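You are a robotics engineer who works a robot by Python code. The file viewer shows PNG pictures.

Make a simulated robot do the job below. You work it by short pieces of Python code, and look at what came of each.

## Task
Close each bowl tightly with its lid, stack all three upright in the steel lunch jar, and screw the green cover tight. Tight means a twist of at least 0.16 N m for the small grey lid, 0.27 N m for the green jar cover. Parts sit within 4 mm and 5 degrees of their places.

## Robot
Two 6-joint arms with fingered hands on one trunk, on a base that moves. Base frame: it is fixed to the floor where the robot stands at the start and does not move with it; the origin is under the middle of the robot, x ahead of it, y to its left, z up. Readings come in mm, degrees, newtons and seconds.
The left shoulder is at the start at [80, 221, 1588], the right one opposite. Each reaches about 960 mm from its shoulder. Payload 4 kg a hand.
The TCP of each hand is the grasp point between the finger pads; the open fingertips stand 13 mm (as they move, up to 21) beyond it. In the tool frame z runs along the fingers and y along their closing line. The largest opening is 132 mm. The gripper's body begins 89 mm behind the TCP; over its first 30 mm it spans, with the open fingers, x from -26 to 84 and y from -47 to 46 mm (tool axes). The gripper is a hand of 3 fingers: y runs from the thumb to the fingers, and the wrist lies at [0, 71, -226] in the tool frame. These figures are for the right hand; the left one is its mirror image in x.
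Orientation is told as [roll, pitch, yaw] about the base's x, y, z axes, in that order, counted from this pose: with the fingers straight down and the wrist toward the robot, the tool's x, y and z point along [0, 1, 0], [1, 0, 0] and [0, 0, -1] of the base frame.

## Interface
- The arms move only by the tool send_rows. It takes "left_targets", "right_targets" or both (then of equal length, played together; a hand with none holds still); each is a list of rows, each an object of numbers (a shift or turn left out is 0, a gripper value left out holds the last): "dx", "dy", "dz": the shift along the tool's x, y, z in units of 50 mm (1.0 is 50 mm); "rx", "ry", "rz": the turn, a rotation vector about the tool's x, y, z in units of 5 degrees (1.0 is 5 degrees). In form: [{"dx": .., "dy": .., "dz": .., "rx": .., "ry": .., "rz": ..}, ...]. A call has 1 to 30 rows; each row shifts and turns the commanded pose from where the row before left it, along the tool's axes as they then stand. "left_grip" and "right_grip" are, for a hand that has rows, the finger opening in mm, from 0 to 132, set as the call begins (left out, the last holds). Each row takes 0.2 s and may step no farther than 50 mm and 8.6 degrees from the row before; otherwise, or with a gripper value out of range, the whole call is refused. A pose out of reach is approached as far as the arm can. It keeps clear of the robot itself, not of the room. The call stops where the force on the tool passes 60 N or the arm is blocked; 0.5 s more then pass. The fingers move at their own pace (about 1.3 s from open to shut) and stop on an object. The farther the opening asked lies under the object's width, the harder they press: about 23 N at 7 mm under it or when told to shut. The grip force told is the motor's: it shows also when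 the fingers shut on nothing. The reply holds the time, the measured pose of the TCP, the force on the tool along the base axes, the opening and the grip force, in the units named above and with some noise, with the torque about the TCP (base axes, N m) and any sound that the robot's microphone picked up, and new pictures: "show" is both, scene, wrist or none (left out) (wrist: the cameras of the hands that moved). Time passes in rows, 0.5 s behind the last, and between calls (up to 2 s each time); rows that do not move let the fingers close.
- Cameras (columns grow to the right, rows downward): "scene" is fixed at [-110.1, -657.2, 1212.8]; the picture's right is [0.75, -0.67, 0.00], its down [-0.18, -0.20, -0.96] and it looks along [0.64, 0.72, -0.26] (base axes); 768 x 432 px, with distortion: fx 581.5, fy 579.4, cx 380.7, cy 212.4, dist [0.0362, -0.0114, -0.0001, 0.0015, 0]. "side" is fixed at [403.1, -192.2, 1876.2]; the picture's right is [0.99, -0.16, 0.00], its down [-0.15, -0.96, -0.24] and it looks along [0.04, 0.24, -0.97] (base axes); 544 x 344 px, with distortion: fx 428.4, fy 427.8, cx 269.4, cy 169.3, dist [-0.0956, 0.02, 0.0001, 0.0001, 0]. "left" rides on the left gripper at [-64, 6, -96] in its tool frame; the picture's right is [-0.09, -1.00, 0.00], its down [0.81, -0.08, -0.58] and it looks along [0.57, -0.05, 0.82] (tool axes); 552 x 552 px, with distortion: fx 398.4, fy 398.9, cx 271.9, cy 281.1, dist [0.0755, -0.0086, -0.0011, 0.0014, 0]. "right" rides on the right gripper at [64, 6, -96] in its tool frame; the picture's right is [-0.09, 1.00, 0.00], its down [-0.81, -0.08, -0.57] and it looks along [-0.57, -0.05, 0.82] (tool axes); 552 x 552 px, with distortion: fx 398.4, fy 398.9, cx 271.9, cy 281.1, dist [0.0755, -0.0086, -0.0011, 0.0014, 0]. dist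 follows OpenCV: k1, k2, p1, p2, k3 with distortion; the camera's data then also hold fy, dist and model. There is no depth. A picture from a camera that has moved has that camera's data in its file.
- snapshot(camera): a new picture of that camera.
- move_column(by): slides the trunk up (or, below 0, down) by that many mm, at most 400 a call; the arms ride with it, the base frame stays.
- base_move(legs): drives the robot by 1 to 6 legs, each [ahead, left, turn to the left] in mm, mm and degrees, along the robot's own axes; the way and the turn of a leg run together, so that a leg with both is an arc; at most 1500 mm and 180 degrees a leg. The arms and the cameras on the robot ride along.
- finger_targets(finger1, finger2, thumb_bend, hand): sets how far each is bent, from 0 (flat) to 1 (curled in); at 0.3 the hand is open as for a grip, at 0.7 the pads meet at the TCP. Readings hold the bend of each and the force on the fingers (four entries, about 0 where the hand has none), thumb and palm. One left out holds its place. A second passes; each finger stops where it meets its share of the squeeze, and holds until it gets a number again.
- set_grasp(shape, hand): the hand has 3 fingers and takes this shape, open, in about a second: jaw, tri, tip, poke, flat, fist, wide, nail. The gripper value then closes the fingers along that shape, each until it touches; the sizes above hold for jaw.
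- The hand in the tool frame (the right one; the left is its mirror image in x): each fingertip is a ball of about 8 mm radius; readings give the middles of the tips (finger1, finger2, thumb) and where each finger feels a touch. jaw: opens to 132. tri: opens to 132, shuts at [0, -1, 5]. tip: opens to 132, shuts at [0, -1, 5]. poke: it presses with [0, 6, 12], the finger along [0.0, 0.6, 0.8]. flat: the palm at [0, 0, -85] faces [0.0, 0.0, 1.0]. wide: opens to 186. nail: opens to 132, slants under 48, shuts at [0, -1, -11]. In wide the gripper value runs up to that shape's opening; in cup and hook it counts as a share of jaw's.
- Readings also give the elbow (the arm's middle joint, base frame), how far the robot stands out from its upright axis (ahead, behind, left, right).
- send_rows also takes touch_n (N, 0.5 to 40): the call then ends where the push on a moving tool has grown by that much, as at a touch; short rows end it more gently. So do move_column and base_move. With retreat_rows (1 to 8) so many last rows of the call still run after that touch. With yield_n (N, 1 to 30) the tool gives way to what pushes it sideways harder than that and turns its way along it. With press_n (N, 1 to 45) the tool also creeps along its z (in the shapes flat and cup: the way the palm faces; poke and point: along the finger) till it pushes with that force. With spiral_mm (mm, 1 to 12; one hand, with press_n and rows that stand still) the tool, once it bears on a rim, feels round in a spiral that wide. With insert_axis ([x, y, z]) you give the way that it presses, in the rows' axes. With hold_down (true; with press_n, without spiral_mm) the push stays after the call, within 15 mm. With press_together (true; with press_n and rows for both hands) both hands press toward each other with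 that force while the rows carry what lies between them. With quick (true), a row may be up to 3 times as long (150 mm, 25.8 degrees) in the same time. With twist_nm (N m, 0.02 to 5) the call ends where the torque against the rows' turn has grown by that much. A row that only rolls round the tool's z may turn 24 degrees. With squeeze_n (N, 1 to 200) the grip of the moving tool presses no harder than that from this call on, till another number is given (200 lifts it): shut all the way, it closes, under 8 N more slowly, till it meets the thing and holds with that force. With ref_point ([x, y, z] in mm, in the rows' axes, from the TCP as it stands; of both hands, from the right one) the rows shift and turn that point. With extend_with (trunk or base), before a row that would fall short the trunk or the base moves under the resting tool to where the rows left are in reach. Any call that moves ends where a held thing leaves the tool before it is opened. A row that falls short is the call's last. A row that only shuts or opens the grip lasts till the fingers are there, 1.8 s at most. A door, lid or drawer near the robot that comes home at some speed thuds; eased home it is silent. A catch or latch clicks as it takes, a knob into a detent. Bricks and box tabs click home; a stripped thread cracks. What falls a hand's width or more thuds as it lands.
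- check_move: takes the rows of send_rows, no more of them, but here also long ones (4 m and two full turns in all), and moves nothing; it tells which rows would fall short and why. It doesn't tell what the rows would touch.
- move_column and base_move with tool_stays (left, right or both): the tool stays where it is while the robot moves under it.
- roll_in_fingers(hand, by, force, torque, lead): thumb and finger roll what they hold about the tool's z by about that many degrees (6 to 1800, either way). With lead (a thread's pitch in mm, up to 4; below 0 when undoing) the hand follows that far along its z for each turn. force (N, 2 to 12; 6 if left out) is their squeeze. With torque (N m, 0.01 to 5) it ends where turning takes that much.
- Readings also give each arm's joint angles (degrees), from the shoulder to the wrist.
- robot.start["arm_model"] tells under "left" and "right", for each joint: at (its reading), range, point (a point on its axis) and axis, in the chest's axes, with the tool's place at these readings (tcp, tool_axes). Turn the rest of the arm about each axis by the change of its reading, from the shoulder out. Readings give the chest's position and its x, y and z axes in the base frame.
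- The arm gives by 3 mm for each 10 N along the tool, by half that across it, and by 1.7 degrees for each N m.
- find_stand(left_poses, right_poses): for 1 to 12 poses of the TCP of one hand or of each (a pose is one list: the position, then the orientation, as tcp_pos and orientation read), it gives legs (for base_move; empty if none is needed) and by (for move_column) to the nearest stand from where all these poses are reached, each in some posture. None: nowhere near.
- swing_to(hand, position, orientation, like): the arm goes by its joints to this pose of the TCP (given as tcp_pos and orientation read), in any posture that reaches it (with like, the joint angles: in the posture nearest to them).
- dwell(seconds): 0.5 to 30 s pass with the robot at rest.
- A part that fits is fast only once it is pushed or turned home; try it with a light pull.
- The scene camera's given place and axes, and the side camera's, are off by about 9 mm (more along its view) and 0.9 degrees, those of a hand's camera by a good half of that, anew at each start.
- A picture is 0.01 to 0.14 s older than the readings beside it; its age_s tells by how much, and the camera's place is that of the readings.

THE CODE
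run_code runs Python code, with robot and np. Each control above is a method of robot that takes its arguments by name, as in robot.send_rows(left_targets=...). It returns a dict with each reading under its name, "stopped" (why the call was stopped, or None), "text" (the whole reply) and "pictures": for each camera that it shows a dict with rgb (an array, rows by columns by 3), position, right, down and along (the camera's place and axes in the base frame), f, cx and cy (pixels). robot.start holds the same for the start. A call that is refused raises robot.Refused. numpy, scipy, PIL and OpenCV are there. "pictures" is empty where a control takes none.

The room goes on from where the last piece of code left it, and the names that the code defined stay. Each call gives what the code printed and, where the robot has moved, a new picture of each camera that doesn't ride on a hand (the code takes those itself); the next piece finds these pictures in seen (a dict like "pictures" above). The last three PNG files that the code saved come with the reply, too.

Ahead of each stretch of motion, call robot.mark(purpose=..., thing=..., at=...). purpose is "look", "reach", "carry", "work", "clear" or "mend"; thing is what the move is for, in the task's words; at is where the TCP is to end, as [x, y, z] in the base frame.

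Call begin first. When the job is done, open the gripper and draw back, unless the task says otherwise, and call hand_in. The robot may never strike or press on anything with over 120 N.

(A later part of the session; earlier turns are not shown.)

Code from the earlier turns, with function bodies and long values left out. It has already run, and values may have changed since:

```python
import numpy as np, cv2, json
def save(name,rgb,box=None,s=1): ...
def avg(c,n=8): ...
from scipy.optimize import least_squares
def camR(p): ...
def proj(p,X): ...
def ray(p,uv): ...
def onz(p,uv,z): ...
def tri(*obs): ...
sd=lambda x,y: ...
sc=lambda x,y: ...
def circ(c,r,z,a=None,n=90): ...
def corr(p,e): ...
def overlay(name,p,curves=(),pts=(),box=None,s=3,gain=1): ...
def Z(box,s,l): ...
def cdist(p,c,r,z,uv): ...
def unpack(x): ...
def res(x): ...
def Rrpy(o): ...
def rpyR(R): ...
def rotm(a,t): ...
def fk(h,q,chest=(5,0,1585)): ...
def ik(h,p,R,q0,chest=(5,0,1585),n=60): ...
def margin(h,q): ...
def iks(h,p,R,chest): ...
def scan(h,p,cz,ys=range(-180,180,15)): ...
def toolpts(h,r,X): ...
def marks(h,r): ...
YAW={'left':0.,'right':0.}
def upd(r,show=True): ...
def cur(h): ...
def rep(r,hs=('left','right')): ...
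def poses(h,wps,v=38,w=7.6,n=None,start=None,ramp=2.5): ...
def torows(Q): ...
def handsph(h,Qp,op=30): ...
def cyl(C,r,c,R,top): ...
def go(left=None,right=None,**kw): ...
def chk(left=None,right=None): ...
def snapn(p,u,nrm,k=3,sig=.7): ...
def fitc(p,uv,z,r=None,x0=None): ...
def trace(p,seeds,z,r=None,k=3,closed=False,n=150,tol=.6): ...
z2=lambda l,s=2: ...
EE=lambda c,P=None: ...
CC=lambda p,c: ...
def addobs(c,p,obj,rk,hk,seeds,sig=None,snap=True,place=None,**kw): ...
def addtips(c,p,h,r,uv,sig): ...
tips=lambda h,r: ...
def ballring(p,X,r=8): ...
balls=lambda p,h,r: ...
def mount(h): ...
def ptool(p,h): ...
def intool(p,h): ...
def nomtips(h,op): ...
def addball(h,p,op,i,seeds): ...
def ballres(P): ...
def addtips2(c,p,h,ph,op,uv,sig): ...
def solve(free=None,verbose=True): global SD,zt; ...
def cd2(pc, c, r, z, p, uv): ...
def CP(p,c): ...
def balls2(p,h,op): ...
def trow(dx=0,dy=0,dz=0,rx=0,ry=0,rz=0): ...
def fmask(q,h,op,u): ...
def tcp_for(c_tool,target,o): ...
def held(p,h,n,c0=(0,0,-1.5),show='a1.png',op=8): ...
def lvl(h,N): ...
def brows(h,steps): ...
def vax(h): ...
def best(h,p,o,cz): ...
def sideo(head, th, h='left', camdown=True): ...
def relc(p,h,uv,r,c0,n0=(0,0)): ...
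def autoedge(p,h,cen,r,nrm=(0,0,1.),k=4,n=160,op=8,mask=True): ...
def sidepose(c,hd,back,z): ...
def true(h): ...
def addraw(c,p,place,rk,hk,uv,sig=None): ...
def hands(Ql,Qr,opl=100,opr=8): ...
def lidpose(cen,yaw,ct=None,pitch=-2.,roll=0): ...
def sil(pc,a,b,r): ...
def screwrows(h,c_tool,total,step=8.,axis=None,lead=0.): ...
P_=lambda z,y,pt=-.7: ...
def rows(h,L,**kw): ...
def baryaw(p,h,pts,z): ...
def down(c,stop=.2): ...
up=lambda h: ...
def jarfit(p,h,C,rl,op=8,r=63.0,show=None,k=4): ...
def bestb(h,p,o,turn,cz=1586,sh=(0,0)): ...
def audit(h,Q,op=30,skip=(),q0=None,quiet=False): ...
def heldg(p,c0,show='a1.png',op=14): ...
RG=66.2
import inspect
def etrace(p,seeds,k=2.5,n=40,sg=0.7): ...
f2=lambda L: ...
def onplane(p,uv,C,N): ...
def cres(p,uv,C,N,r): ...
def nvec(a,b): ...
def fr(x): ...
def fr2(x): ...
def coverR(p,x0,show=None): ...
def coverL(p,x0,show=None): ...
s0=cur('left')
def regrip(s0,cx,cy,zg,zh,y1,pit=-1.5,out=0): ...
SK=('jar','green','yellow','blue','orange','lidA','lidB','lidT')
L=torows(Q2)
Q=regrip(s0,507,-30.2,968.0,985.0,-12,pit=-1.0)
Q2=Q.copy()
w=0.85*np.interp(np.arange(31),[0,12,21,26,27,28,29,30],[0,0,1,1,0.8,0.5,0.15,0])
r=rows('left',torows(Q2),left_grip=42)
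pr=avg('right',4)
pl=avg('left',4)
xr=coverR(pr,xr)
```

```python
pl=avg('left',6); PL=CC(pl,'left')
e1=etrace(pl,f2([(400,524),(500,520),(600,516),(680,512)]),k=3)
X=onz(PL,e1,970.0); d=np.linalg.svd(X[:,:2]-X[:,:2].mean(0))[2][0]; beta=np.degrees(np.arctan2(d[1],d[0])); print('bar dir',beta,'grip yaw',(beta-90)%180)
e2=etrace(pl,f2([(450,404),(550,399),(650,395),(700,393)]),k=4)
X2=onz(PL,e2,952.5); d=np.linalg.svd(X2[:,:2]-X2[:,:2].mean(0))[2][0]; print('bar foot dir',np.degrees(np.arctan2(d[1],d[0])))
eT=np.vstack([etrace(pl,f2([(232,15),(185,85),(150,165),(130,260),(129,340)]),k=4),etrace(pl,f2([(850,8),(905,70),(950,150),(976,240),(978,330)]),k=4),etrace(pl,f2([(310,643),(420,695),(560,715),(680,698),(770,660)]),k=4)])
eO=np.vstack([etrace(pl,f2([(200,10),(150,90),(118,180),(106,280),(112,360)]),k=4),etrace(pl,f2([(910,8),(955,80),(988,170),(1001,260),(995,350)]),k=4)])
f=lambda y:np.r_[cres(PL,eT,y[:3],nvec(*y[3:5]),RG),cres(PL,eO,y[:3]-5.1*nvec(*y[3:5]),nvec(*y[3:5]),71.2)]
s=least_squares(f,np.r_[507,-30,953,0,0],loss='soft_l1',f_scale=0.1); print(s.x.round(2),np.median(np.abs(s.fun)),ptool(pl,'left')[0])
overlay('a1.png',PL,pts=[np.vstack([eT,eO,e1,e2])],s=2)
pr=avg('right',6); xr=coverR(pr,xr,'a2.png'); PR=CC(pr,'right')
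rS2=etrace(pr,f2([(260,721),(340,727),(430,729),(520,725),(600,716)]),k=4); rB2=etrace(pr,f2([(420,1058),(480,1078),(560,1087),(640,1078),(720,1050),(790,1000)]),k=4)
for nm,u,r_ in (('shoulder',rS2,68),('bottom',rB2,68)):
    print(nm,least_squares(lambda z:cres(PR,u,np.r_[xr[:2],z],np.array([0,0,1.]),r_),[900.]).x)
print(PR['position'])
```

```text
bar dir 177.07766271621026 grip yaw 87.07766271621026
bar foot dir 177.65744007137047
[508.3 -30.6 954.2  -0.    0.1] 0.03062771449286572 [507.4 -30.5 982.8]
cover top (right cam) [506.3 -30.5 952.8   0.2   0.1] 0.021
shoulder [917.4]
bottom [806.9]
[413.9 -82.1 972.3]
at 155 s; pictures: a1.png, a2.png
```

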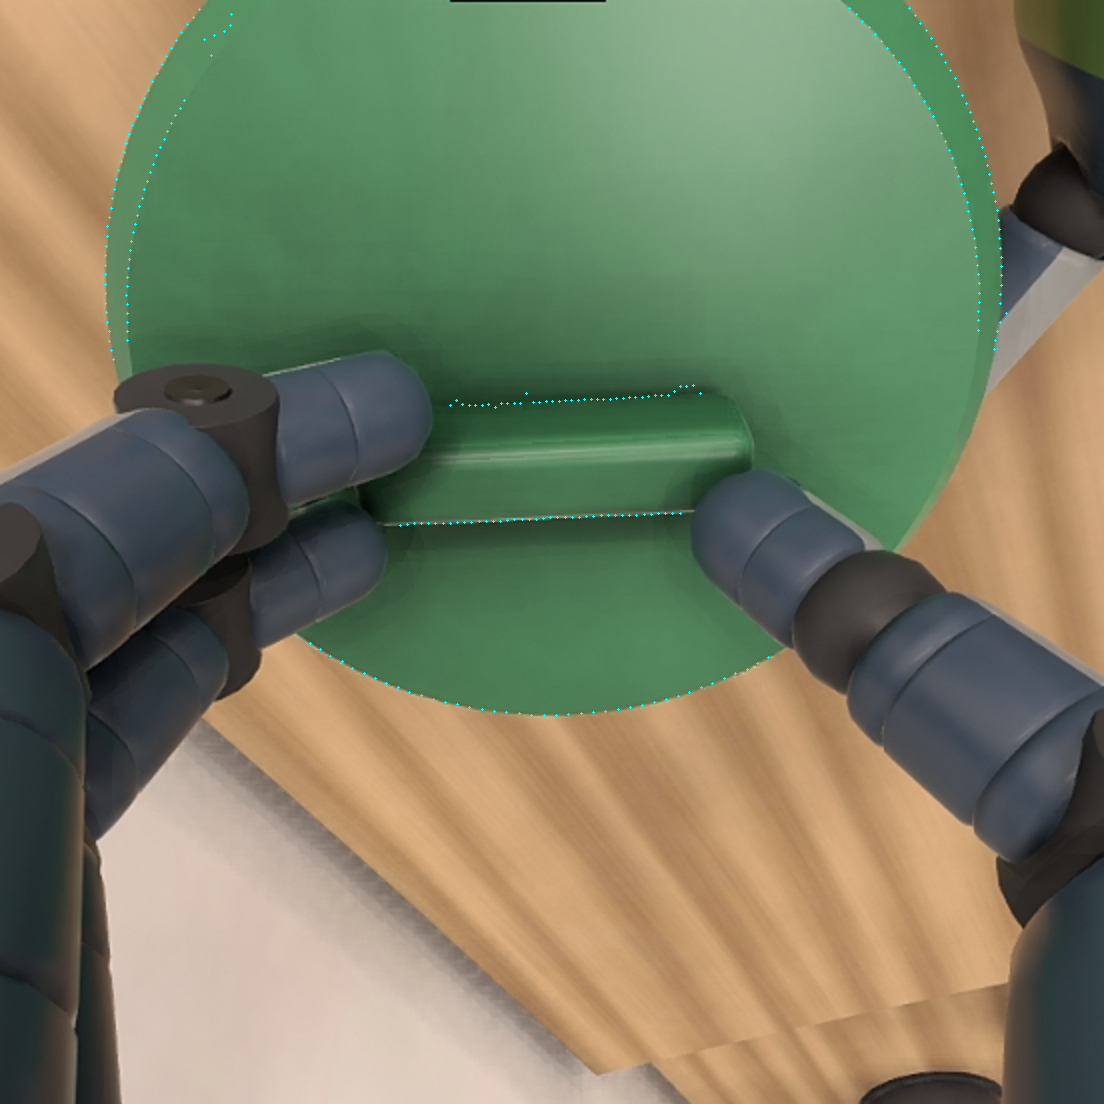

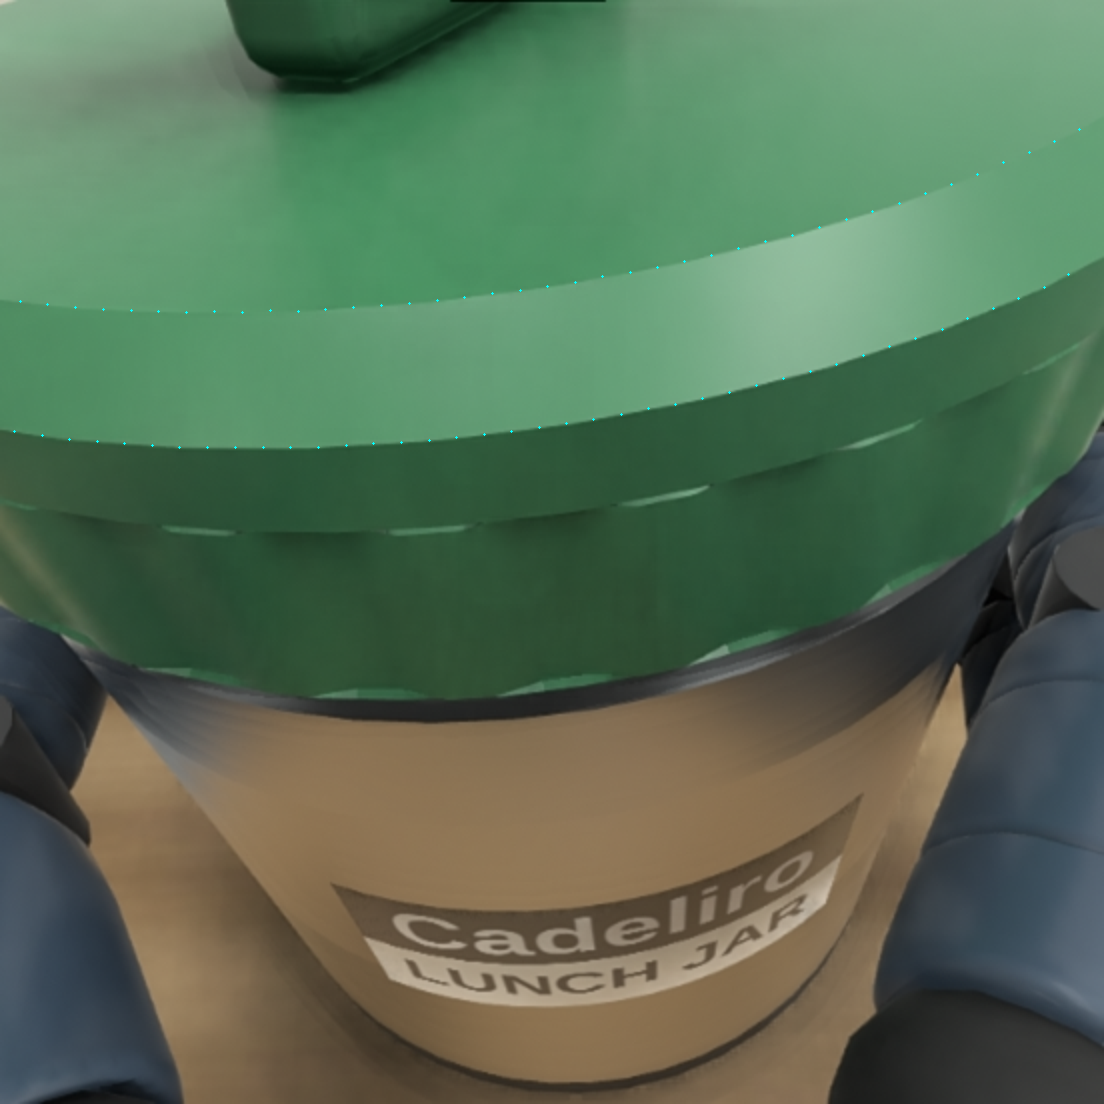

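```python
c0=np.array([506.3,-30.2,967.6,0,-1.0,-12])
QA=np.array([c0,c0+[0,0,9,0,0.3,0],c0+[1,-0.7,15.5,0,1.0,0],c0+[4.5,-3.2,18.5,0,2.0,0]])
s1=QA[-1]; e1_=np.array([507.3,-30.5,971.5,0,-1.0,87.0])
QB=[s1]; ys=np.r_[0,0.5,3,np.linspace(9,93,11),98,99]
for i,y in enumerate(ys):
    u=np.clip((i-2)/(len(ys)-3),0,1); u=u*u*(3-2*u); u2=np.clip((i-1)/4,0,1)
    QB.append(np.r_[s1[:2]+(e1_[:2]-s1[:2])*u2,s1[2]+(e1_[2]-s1[2])*np.clip((i-1)/10,0,1),0,s1[4]+(e1_[4]-s1[4])*u,s1[5]+y])
QB=np.array(QB); print(QB.round(1))
audit('left',np.vstack([QA,QB[1:]]),88,skip=SK)
print([round(hands(q,[cur('right')],88,127)) for q in QB[::2]])
robot.mark(purpose='mend',thing='green cover',at=[510.8,-33.4,986.1])
r=rows('left',torows(QA))
print(r['right_wrist_force'],r['right_wrist_torque'])
```

```text
[[510.8 -33.4 986.1   0.    1.  -12. ]
 [510.8 -33.4 986.1   0.    1.  -12. ]
 [510.8 -33.4 986.1   0.    1.  -11.5]
 [509.9 -32.7 984.6   0.    1.   -9. ]
 [509.  -32.  983.2   0.    1.   -3. ]
 [508.2 -31.2 981.7   0.    0.9   5.4]
 [507.3 -30.5 980.3   0.    0.7  13.8]
 [507.3 -30.5 978.8   0.    0.5  22.2]
 [507.3 -30.5 977.3   0.    0.3  30.6]
 [507.3 -30.5 975.9   0.    0.1  39. ]
 [507.3 -30.5 974.4   0.   -0.1  47.4]
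 [507.3 -30.5 973.    0.   -0.3  55.8]
 [507.3 -30.5 971.5   0.   -0.5  64.2]
 [507.3 -30.5 971.5   0.   -0.7  72.6]
 [507.3 -30.5 971.5   0.   -0.9  81. ]
 [507.3 -30.5 971.5   0.   -1.   86. ]
 [507.3 -30.5 971.5   0.   -1.   87. ]]
left 19 rows; margins [2, 0, 0, 0, 0, 0, 0, 1, 2, 3, 6, 9, 12, 16, 20, 25, 29, 34, 37, 37] q end [-30.  20.  69.  38. -77. 105.] max dq 7 min elbow 31
   clear {}
[45, 44, 38, 27, 23, 27, 38, 48, 47]
t 155.8 stopped: None | chest z 1586.3
  left [508.1, -30.5, 983.2] [0.0, 0.5, -11.6] F [-0.7, -1.2, 12.8] T [0.06, 0.3, -0.02] open 42.4 grip 1.7 ff [0.0, 1.2, 0.0, 0.0, 16.4, 0.1]
     tips [[-12.3, 25.6, 5.5], [11.4, 32.1, 4.4], [0.5, -27.9, 2.7]] q [-34.9, 39.4, 0.0, 37.9, 11.4, -116.2, 17.2]
  extra {'left_touch': [None, [11.0, 28.2, 10.9], [0.6, -30.0, 11.9]], 'left hand out of reach, approached as far as the arm can': 'row 2 (row 2: joint 5 at its end (1 is at the shoulder); short by 4.0 mm and 0.0 degrees)', 'right_touch': [[11.9, 69.6, 3.4], [-10.8, 68.1, 2.6], [0.3, -64.2, -6.6]], "left joints allow a turn about the tool's z of": [190.0, -150.0]}
[2.3, -2.7, 0.6] [-0.06, -0.05, -0.08]
at 156 s; pictures: scene, side
```

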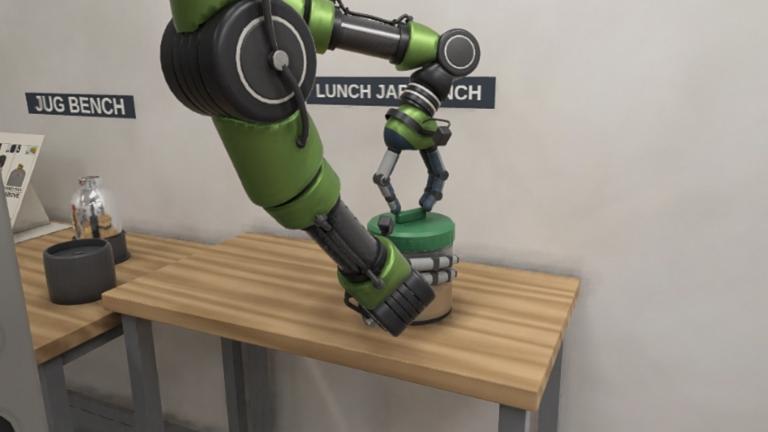

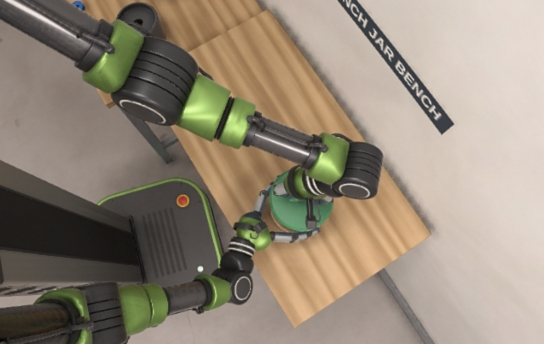

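```python
print(r['text'])
rc=robot.check_move(left_targets=[trow(0,0,0,0,0,0)]); print(rc['text']); print({k:v for k,v in rc.items() if k not in('text','pictures')})
p=cur('left'); R=Rrpy(*p[3:6]) if False else None
T_,R_=ptool(avg('left',1),'left'); print(T_); print(np.array(r['left_fingertips'])@R_.T+np.array(r['left_tcp_pos']))
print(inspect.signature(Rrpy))
print(robot.start['arm_model']['left'])
```

```text
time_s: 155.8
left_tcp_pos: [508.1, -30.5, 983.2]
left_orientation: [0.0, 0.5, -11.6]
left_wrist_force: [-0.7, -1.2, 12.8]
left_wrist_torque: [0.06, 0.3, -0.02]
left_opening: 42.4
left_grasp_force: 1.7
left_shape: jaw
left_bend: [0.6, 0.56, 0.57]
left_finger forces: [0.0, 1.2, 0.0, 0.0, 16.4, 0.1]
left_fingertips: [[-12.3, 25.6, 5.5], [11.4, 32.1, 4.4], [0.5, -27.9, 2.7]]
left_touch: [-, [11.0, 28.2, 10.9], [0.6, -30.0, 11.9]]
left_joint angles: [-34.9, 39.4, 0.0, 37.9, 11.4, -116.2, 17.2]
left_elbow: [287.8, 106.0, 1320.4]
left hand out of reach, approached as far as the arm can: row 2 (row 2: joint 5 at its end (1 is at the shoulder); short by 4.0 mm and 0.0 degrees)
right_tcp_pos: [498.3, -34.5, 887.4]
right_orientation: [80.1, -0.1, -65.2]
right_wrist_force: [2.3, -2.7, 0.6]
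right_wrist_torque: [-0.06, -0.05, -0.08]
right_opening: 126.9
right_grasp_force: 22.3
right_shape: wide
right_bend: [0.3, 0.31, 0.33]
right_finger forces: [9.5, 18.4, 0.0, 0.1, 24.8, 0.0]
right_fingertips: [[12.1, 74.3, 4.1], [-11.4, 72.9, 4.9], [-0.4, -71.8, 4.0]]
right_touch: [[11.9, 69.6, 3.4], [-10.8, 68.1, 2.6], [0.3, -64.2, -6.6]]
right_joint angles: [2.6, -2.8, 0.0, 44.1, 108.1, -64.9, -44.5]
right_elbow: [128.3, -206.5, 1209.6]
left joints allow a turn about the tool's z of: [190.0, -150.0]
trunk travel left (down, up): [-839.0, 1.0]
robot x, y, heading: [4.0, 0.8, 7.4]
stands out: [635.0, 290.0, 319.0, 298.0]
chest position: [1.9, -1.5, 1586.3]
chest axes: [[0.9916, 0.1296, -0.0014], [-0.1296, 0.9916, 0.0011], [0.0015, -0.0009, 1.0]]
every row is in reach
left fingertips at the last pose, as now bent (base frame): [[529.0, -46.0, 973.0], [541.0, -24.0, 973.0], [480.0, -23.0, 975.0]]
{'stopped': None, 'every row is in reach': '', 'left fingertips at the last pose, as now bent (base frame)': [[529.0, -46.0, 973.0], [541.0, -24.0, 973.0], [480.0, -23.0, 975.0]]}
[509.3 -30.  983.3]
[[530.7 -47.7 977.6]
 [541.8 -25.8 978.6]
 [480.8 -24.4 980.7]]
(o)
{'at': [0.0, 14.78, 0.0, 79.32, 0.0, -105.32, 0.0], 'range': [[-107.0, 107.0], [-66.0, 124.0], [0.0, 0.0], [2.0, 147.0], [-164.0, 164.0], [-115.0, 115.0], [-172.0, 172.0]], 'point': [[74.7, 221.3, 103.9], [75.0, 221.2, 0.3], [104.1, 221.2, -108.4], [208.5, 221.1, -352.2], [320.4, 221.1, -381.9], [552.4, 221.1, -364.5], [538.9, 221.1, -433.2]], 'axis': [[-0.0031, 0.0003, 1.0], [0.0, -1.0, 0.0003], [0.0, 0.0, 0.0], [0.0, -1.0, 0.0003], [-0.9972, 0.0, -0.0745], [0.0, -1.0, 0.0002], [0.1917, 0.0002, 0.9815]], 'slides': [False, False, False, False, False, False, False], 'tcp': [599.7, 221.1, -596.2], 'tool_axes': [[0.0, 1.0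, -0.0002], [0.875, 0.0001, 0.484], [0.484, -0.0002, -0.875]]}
at 156 s; pictures: scene, side
```

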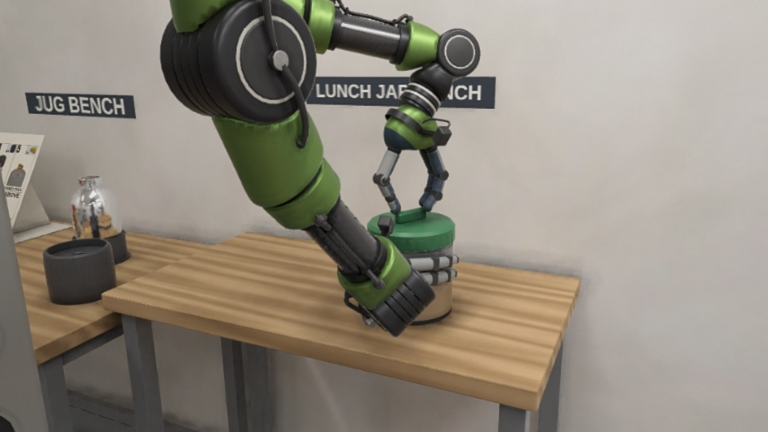

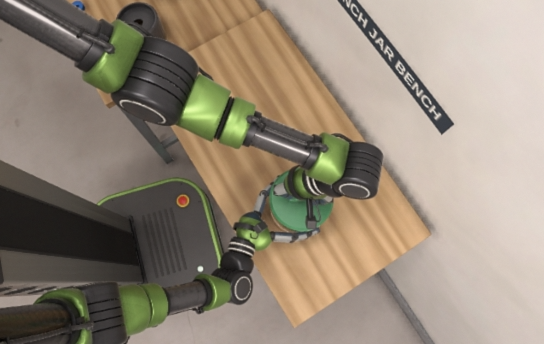

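```python
c0=np.array([507.0,-29.0,977.9,0,0.0,-11.8])
QA=np.array([c0,c0+[0.5,-0.5,3.5,0,3.0,0],c0+[4,-3.5,7.5,0,4.0,0]])
s1=QA[-1]; e1_=np.array([508.5,-31.0,971.5,0,-1.0,87.0])
QB=[s1]; ys=np.r_[0,0.5,3,np.linspace(9,92.8,11),97.8,98.8]
for i,y in enumerate(ys):
    u=np.clip((i-3)/(len(ys)-5),0,1); u=u*u*(3-2*u); u2=np.clip((i-1)/4,0,1)
    QB.append(np.r_[s1[:2]+(e1_[:2]-s1[:2])*u2,s1[2]+(e1_[2]-s1[2])*np.clip((i-1)/12,0,1),0,s1[4]+(e1_[4]-s1[4])*u,s1[5]+y])
QB=np.array(QB)
audit('left',np.vstack([QA,QB[1:]]),82,skip=SK)
print([round(hands(q,[cur('right')],82,127)) for q in QB[::2]])
print(robot.check_move(left_targets=torows(QA))['text'])
print(robot.check_move(left_targets=torows(QA)+torows(QB))['text'])
print(max(np.linalg.norm([x['rx'],x['ry'],x['rz']])*5 for x in torows(QB)))
```

```text
left 18 rows; margins [0, 1, 6, 6, 5, 4, 3, 3, 4, 5, 8, 12, 15, 20, 24, 29, 34, 37, 37] q end [-30.  19.  69.  38. -77. 105.] max dq 11 min elbow 14
   clear {}
[47, 46, 40, 30, 28, 32, 42, 48, 48]
every row is in reach
left fingertips at the last pose, as now bent (base frame): [[533.0, -49.0, 979.0], [544.0, -27.0, 978.0], [483.0, -26.0, 984.0]]
every row is in reach
left fingertips at the last pose, as now bent (base frame): [[522.0, -6.0, 966.0], [498.0, 2.0, 966.0], [507.0, -59.0, 968.0]]
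8.407514247683437
at 156 s; pictures: scene, side
```

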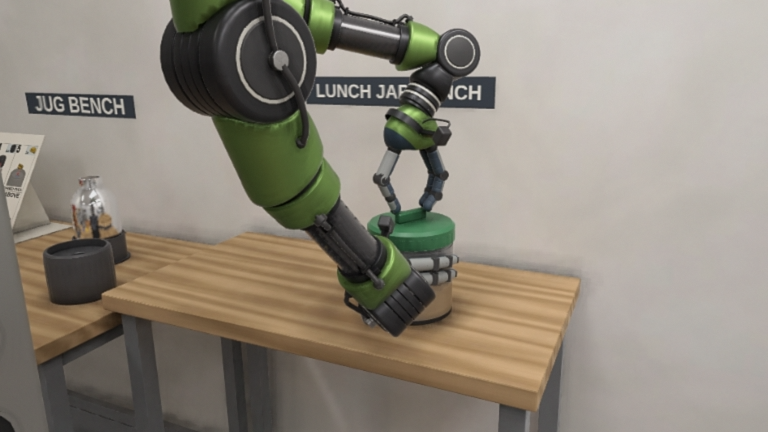

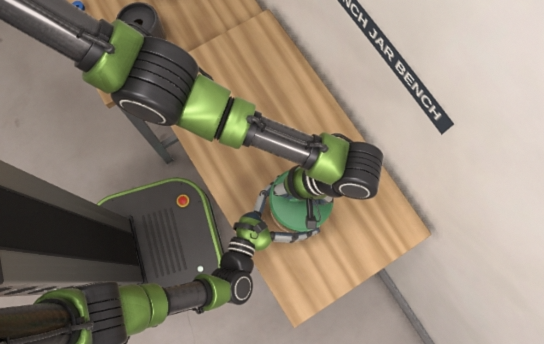

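```python
QA=np.array([c0,c0+[0.5,-0.5,3.5,0,2.7,0],c0+[3.5,-3.0,7.5,0,3.2,0]])
s1=QA[-1]; QB=[s1]
for i,y in enumerate(ys):
    u=np.clip((i-3)/(len(ys)-5),0,1); u=u*u*(3-2*u); u2=np.clip((i-1)/4,0,1)
    QB.append(np.r_[s1[:2]+(e1_[:2]-s1[:2])*u2,s1[2]+(e1_[2]-s1[2])*np.clip((i-1)/12,0,1),0,s1[4]+(e1_[4]-s1[4])*u,s1[5]+y])
QB=np.array(QB)
audit('left',np.vstack([QA,QB[1:]]),82,skip=SK)
t_=robot.check_move(left_targets=torows(QA)+torows(QB))['text']; print(t_)
assert 'every row is in reach' in t_
robot.mark(purpose='mend',thing='green cover',at=list(map(float,e1_[:3])))
r=rows('left',torows(QA))
if r['left_wrist_force'][2]<5 and 'out of reach' not in r['text']:
    r=rows('left',torows(QB),left_grip=82)
print(YAW,r['right_tcp_pos'],r['right_wrist_force'],r['right_wrist_torque'])
pr=avg('right',4); pl=avg('left',6)
xr=coverR(pr,xr)
save('l.png',pl['rgb'],None,2)
```

```text
left 18 rows; margins [0, 1, 2, 2, 2, 2, 2, 2, 3, 5, 8, 12, 16, 20, 24, 29, 34, 37, 37] q end [-30.  19.  69.  38. -77. 105.] max dq 8 min elbow 24
   clear {}
every row is in reach
left fingertips at the last pose, as now bent (base frame): [[522.0, -6.0, 966.0], [498.0, 2.0, 966.0], [507.0, -59.0, 968.0]]
t 157.4 stopped: stopped in row 2 (left hand): the held thing left the tool; the commanded pose is now the measured one | chest z 1585.8
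  left [510.7, -33.3, 984.6] [-0.3, 2.9, -11.8] F [-0.2, -0.1, 0.5] T [0.01, 0.0, 0.01] open 40.1 grip 0.0 ff [0.1, 0.2, 0.0, 0.0, 0.0, 0.1]
     tips [[-11.8, 29.6, 5.7], [12.0, 28.5, 5.3], [0.2, -30.1, 4.3]] q [-34.7, 44.3, 0.0, 28.9, 11.7, -114.3, 16.1]
  extra {'right_touch': [[11.8, 69.2, 3.8], [-11.4, 68.1, 2.9], [0.3, -64.1, -7.8]], "left joints allow a turn about the tool's z of": [190.0, -150.0], 'stopped in row 2 (left hand)': 'the held thing left the tool; the commanded pose is now the measured one'}
t 161.5 stopped: None | chest z 1586.3
  left [509.6, -32.0, 971.7] [-0.3, -0.5, 87.1] F [0.8, -0.7, 0.2] T [0.01, 0.01, 0.02] open 83.4 grip 0.0 ff [0.1, 0.1, 0.0, 0.0, 0.1, 0.1]
     tips [[-12.1, 48.0, 6.2], [11.6, 48.6, 5.6], [0.4, -50.8, 4.1]] q [-30.1, 18.5, 0.0, 70.4, 37.9, -76.5, 104.4]
  extra {'right_touch': [[12.4, 69.2, 3.9], [-11.0, 68.3, 2.8], [-0.6, -64.3, -7.5]], "left joints allow a turn about the tool's z of": [290.0, -50.0]}
{'left': np.float64(87.10000000000002), 'right': np.float64(-65.0)} [498.5, -34.3, 887.4] [1.9, -2.4, -0.3] [-0.09, -0.07, -0.18]
cover top (right cam) [506.3 -29.4 952.6   0.2   0.1] 0.025
at 161 s; pictures: scene, side, l.png
```

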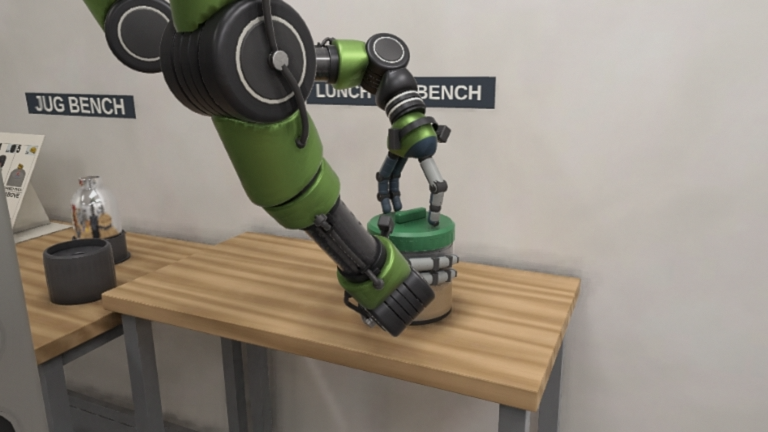

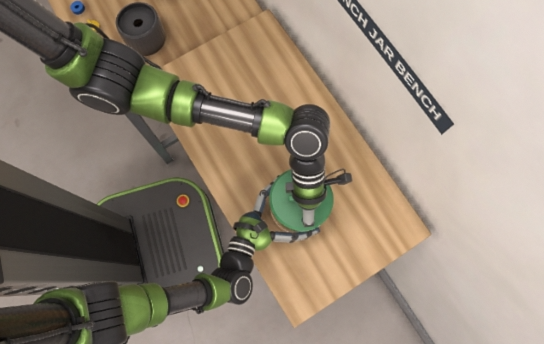

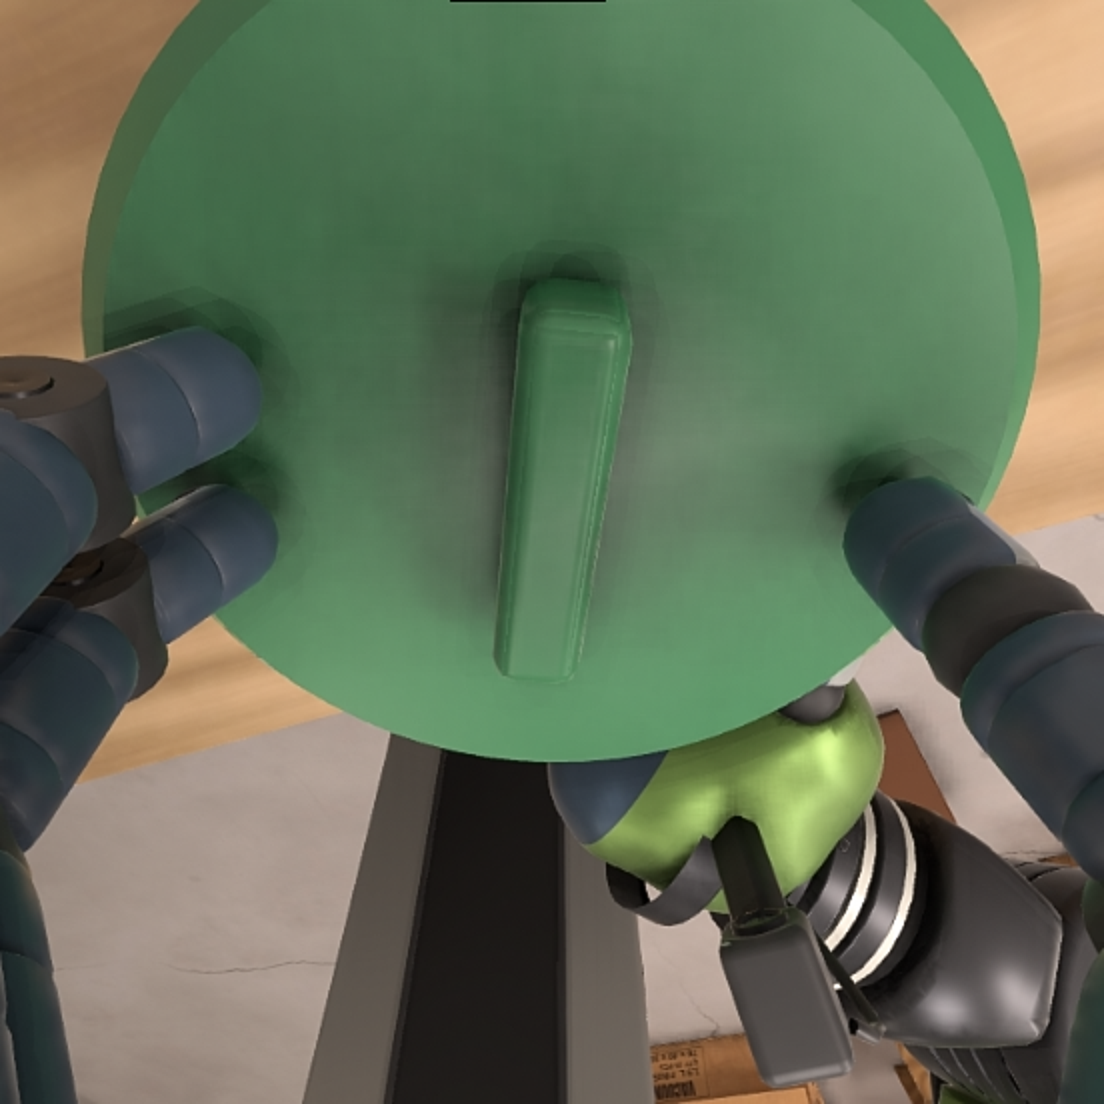

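```python
PL=CC(pl,'left')
eT=np.vstack([etrace(pl,f2([(255,12),(190,85),(140,170),(112,255),(104,330)]),k=4),etrace(pl,f2([(878,10),(935,80),(980,160),(1008,250),(1016,340)]),k=4),etrace(pl,f2([(230,632),(330,705),(450,750),(560,762),(680,746),(790,700)]),k=4)])
eO=np.vstack([etrace(pl,f2([(200,12),(145,90),(105,180),(83,280),(84,340)]),k=4),etrace(pl,f2([(935,10),(985,80),(1022,170),(1040,270),(1034,370)]),k=4)])
f=lambda y:np.r_[cres(PL,eT,y[:3],nvec(*y[3:5]),RG),cres(PL,eO,y[:3]-5.1*nvec(*y[3:5]),nvec(*y[3:5]),71.2)]
s=least_squares(f,np.r_[507,-30,953,0,0],loss='soft_l1',f_scale=0.1); T_,R_=ptool(pl,'left'); cG=R_.T@(s.x[:3]-T_)
print(s.x.round(2),np.median(np.abs(s.fun)),T_,'in tool',cG)
e1=etrace(pl,f2([(516,345),(508,450),(501,560),(495,655)]),k=3); e2=etrace(pl,f2([(629,350),(613,450),(596,560),(583,655)]),k=3)
for e in(e1,e2):
    X=onz(PL,e,s.x[2]+16); d=np.linalg.svd(X[:,:2]-X[:,:2].mean(0))[2][0]; print((np.degrees(np.arctan2(d[1],d[0]))-90)%180,(R_.T@(X.mean(0)-T_)))
overlay('a1.png',PL,pts=[np.vstack([eT,eO,e1,e2])],s=2)
```

```text
[509.4 -30.  953.8  -0.   -0.1] 0.023988868631448668 [510.6 -30.6 971.5] in tool [ 1.4  0.4 17.7]
87.38607909875887 [-1.2  7.4  1.8]
86.78387937036982 [-2.4 -6.   1.6]
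at 161 s; pictures: a1.png
```

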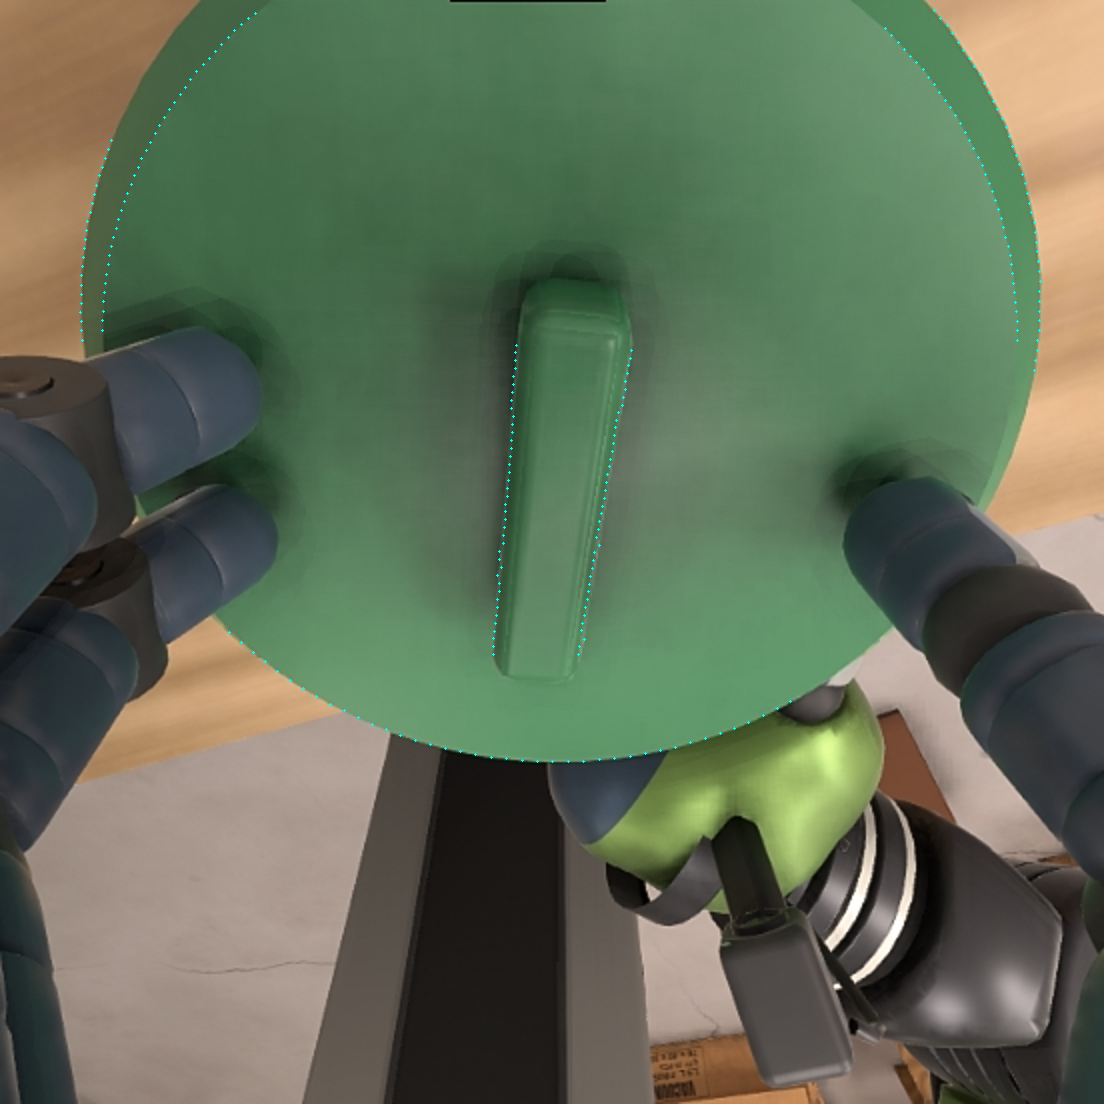

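```python
robot.mark(purpose='reach',thing='green cover',at=[508.5,-31.0,969.3])
r=rows('left',[trow(0,0,0,0,0,0),trow(0.6,0.4,1.0,0,0,0),trow(0.6,0.4,1.4,0,0,0),trow(0,0,0,0,0,0),trow(0,0,0,0,0,0)],left_grip=0)
pl=avg('left',4); xl=coverL(pl,[509,-30,954])
T_,R_=ptool(pl,'left'); cG=R_.T@(xl[:3]-T_)
if r['left_grasp_force']>15 and 10<r['left_opening']<15:
    robot.mark(purpose='work',thing='green cover',at=[508.5,-31.0,967.0])
    r=rows('left',screwrows('left',cG,112,8)+screwrows('left',cG,72,4.5),press_n=3,insert_axis=vax('left'),twist_nm=0.18)
    print(YAW,r['right_tcp_pos'],r['right_orientation'],r['right_wrist_force'],r['right_wrist_torque'])
    print([l for l in r['text'].split('\n') if 'sound' in l or 'heard' in l or 'micro' in l])
pr=avg('right',4); pl=avg('left',4)
xr=coverR(pr,xr-[0,0,1.5,0,0],'a2.png'); print(CC(pr,'right')['position'])
save('l.png',pl['rgb'],None,2)
```

```text
t 165.4 stopped: None | chest z 1586.4
  left [509.5, -31.9, 970.9] [-0.5, -0.4, 86.9] F [3.6, 0.5, 3.0] T [0.05, -0.04, 0.01] open 8.7 grip 23.7 ff [11.9, 12.0, 0.1, 0.0, 23.2, 0.0]
     tips [[-12.3, 13.9, 5.1], [12.1, 13.8, 4.9], [-0.2, -11.2, 4.9]] q [-30.2, 18.4, 0.0, 70.6, 37.8, -76.3, 104.3]
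  extra {'left_mean force': [2.67, 0.43, 2.01], 'left_touch': [[-12.6, 8.4, 5.4], [10.5, 8.6, 4.6], [-0.2, -6.5, 3.7]], 'right_mean force': [2.24, -2.19, -0.29], 'right_touch': [[12.1, 68.9, 3.8], [-11.2, 68.1, 2.9], [-0.2, -63.8, -8.4]], "left joints allow a turn about the tool's z of": [290.0, -50.0]}
cover top (left cam) [509.5 -33.7 957.   -1.2  -1.6] 0.189 cam TCP [509.  -31.7 971.2] in tool [-0.4 -2.2 14.2]
cover top (right cam) [ 449.9  -62.5 1043.   -30.4   -0.9] 0.1
[414.1 -80.9 972.1]
at 165 s; pictures: scene, side, a2.png, l.png
```

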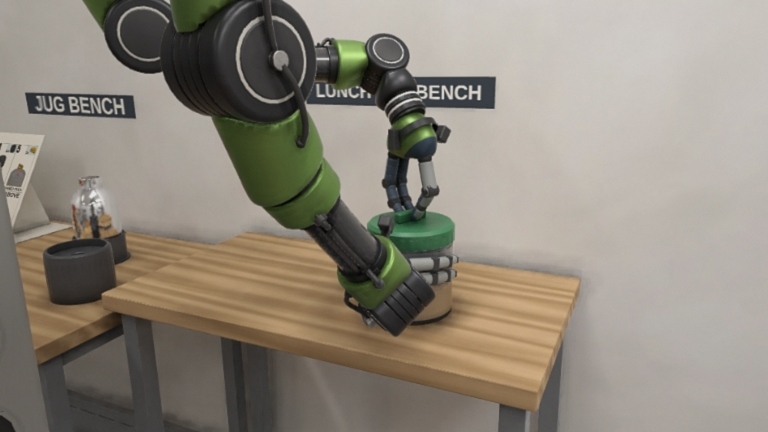

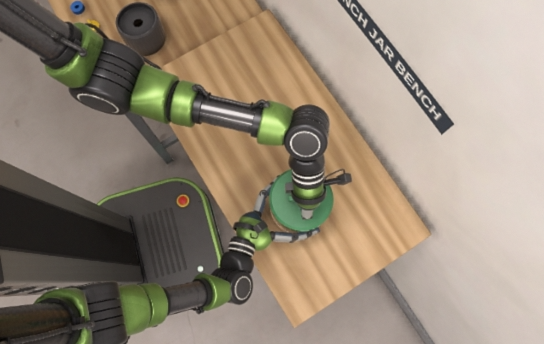

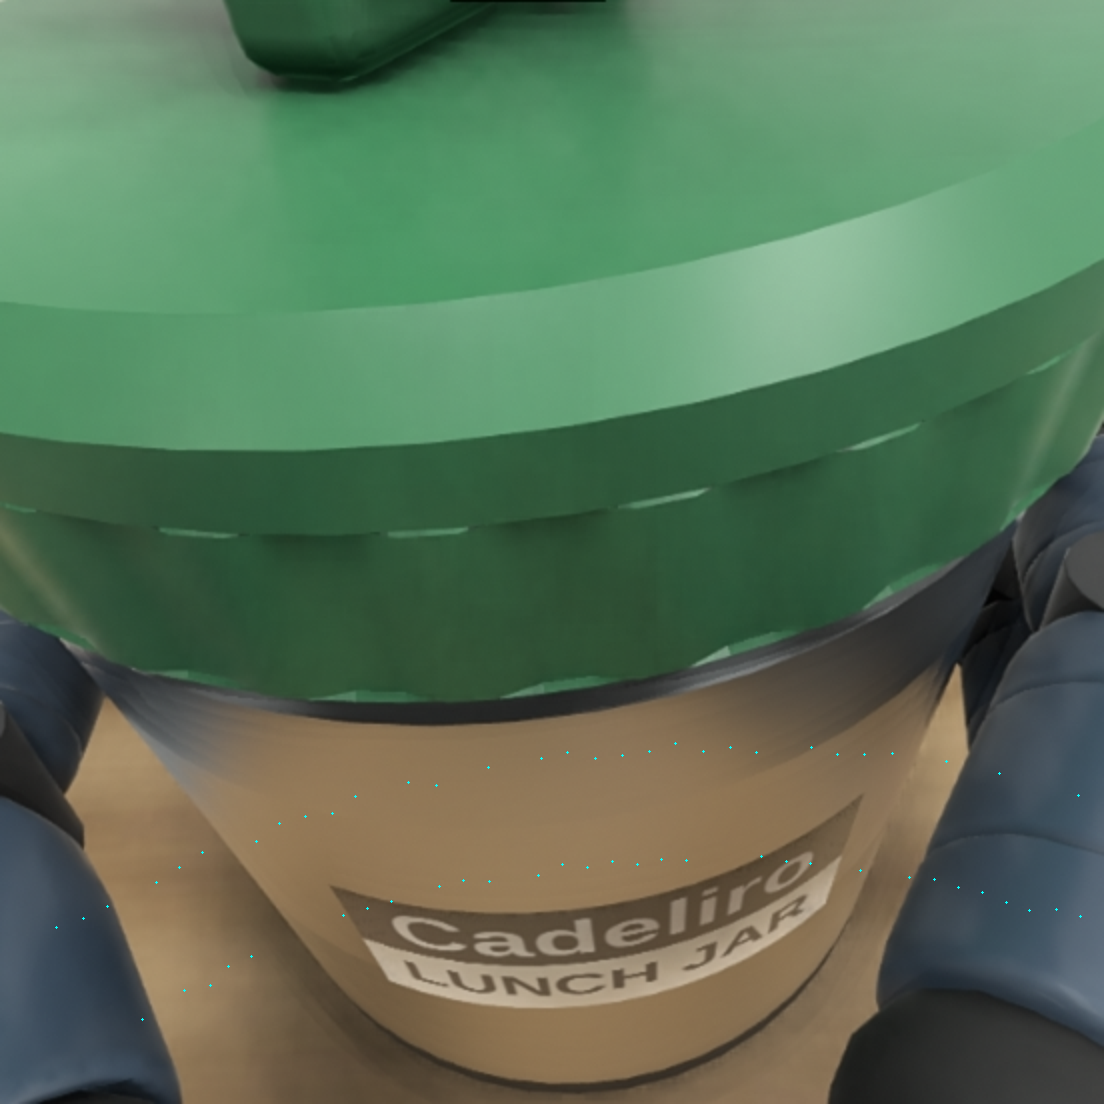

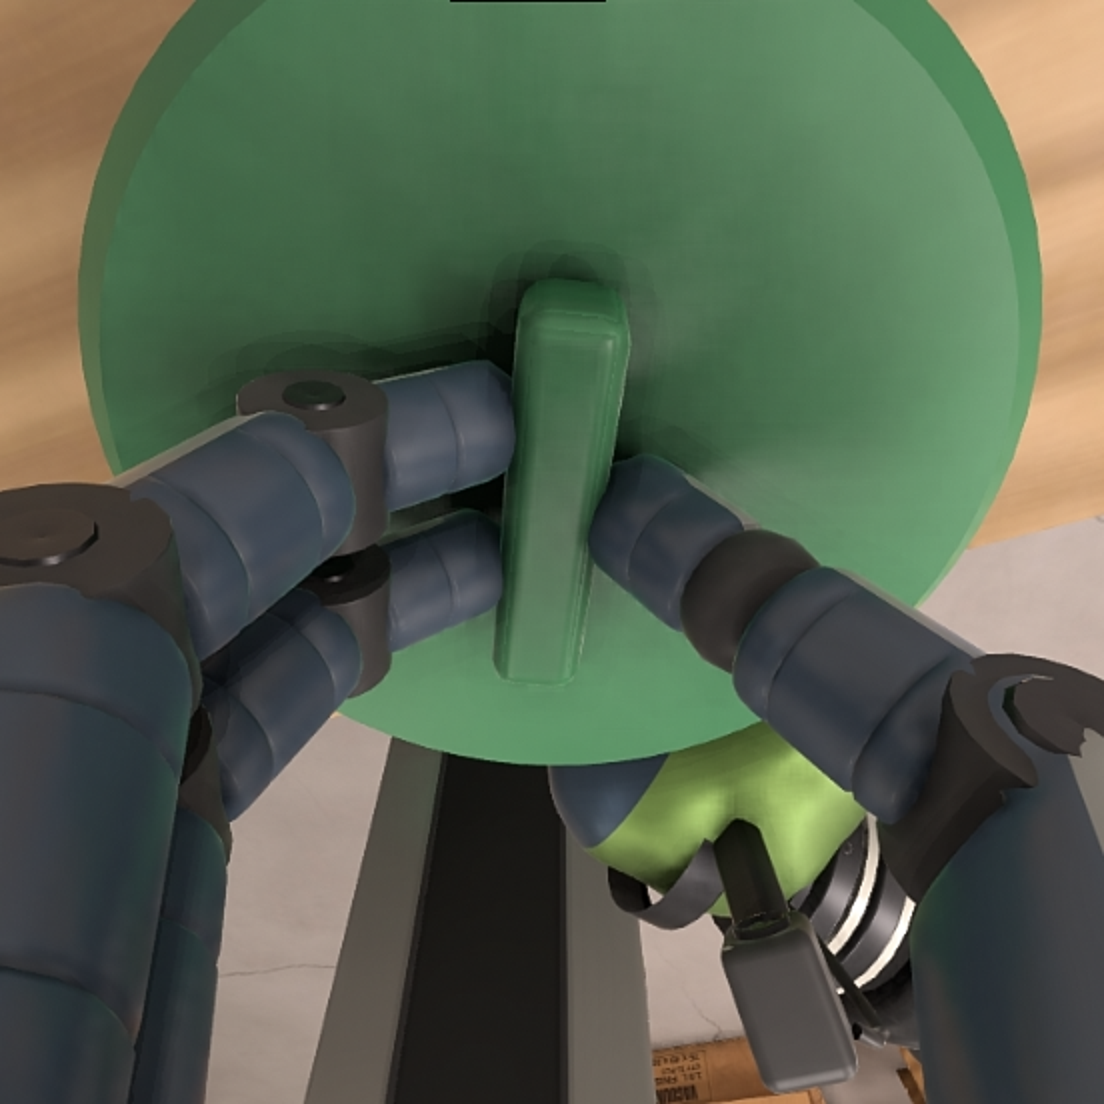

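```python
def coverL2(p,c_t,show=None):
    P=CC(p,'left'); T,R=ptool(p,'left'); x=np.r_[T+R@np.array(c_t),0,0]
    for it in range(2):
        E=[]
        for r_,dz_,arcs in ((RG,0,((95,150),(-150,-95),(-28,28))),(71.2,-5.1,((105,145),(-145,-105)))):
            e=[]
            for a0,a1 in arcs:
                a=np.radians(np.linspace(a0,a1,40)); ex=R[:,0].copy(); ex[2]=0; ex/=np.linalg.norm(ex); ey=np.cross([0,0,1.],ex)
                X=x[:3]+[0,0,dz_]+r_*(np.cos(a)[:,None]*ex+np.sin(a)[:,None]*ey)
                u=proj(P,X); u=u[(u[:,0]>6)&(u[:,0]<545)&(u[:,1]>6)&(u[:,1]<545)&((u[:,1]<190)|(abs(a0)<40))]
                if len(u)>5: e.append(etrace(p,u[::max(1,len(u)//6)],k=4 if it==0 else 2.5))
            E.append(np.vstack(e))
        f=lambda y:np.r_[cres(P,E[0],y[:3],nvec(*y[3:5]),RG),cres(P,E[1],y[:3]-5.1*nvec(*y[3:5]),nvec(*y[3:5]),71.2)]
        s=least_squares(f,x,loss='soft_l1',f_scale=0.1); x=s.x
    ct=R.T@(x[:3]-T); print('cover top (left cam)',x.round(2),np.median(np.abs(s.fun)).round(3),'cam TCP',T,'in tool',ct)
    if show: overlay(show,P,pts=[np.vstack(E)],s=2)
    return x,ct
xl,cG=coverL2(pl,[1.2,0.6,17.2],'a1.png')
xr=coverR(pr,[506.3,-29.4,952.6])
assert np.linalg.norm(cG-[1.2,0.6,17.2])<2
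cC=cG-[0.8,0.3,1.0]
robot.mark(purpose='work',thing='green cover',at=[509.0,-31.0,968.5])
r=rows('left',screwrows('left',cC,112,8)+screwrows('left',cC,72,4.5),press_n=3,insert_axis=vax('left'),twist_nm=0.18)
print(YAW,r['right_tcp_pos'],r['right_orientation'],r['right_wrist_force'],r['right_wrist_torque'])
pr=avg('right',4); pl=avg('left',4)
save('r.png',pr['rgb'],None,2); save('l.png',pl['rgb'],None,2)
```

```text
cover top (left cam) [508.  -30.9 954.3  -0.1  -0. ] 0.024 cam TCP [509.  -31.7 971.2] in tool [ 1.2  0.6 16.9]
cover top (right cam) [506.1 -29.3 952.7   0.2   0.1] 0.026
t 172.0 stopped: None | chest z 1586.3
  left [507.6, -29.3, 967.3] [-0.9, -0.1, -97.1] F [0.0, 2.2, 2.2] T [-0.03, 0.0, 0.06] open 9.6 grip 23.2 ff [11.1, 10.8, 0.1, 0.0, 24.9, 0.0]
     tips [[-11.7, 13.1, 4.3], [13.0, 12.1, 5.0], [0.2, -12.5, 3.8]] q [-43.6, 30.5, 0.0, 51.1, -34.5, -101.9, -62.3]
  extra {'left_touch': [[-11.8, 7.8, 4.9], [11.6, 7.4, 5.7], [0.7, -6.3, 3.9]], 'right_touch': [[11.8, 68.0, 3.8], [-10.6, 67.3, 3.6], [0.2, -64.7, -8.3]], "left joints allow a turn about the tool's z of": [100.0, -240.0]}
{'left': np.float64(-97.1), 'right': np.float64(-65.0)} [498.4, -34.3, 887.4] [80.1, -0.1, -65.3] [0.7, -1.6, 1.1] [-0.06, -0.01, -0.04]
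at 172 s; pictures: scene, side, a1.png, r.png, l.png
```

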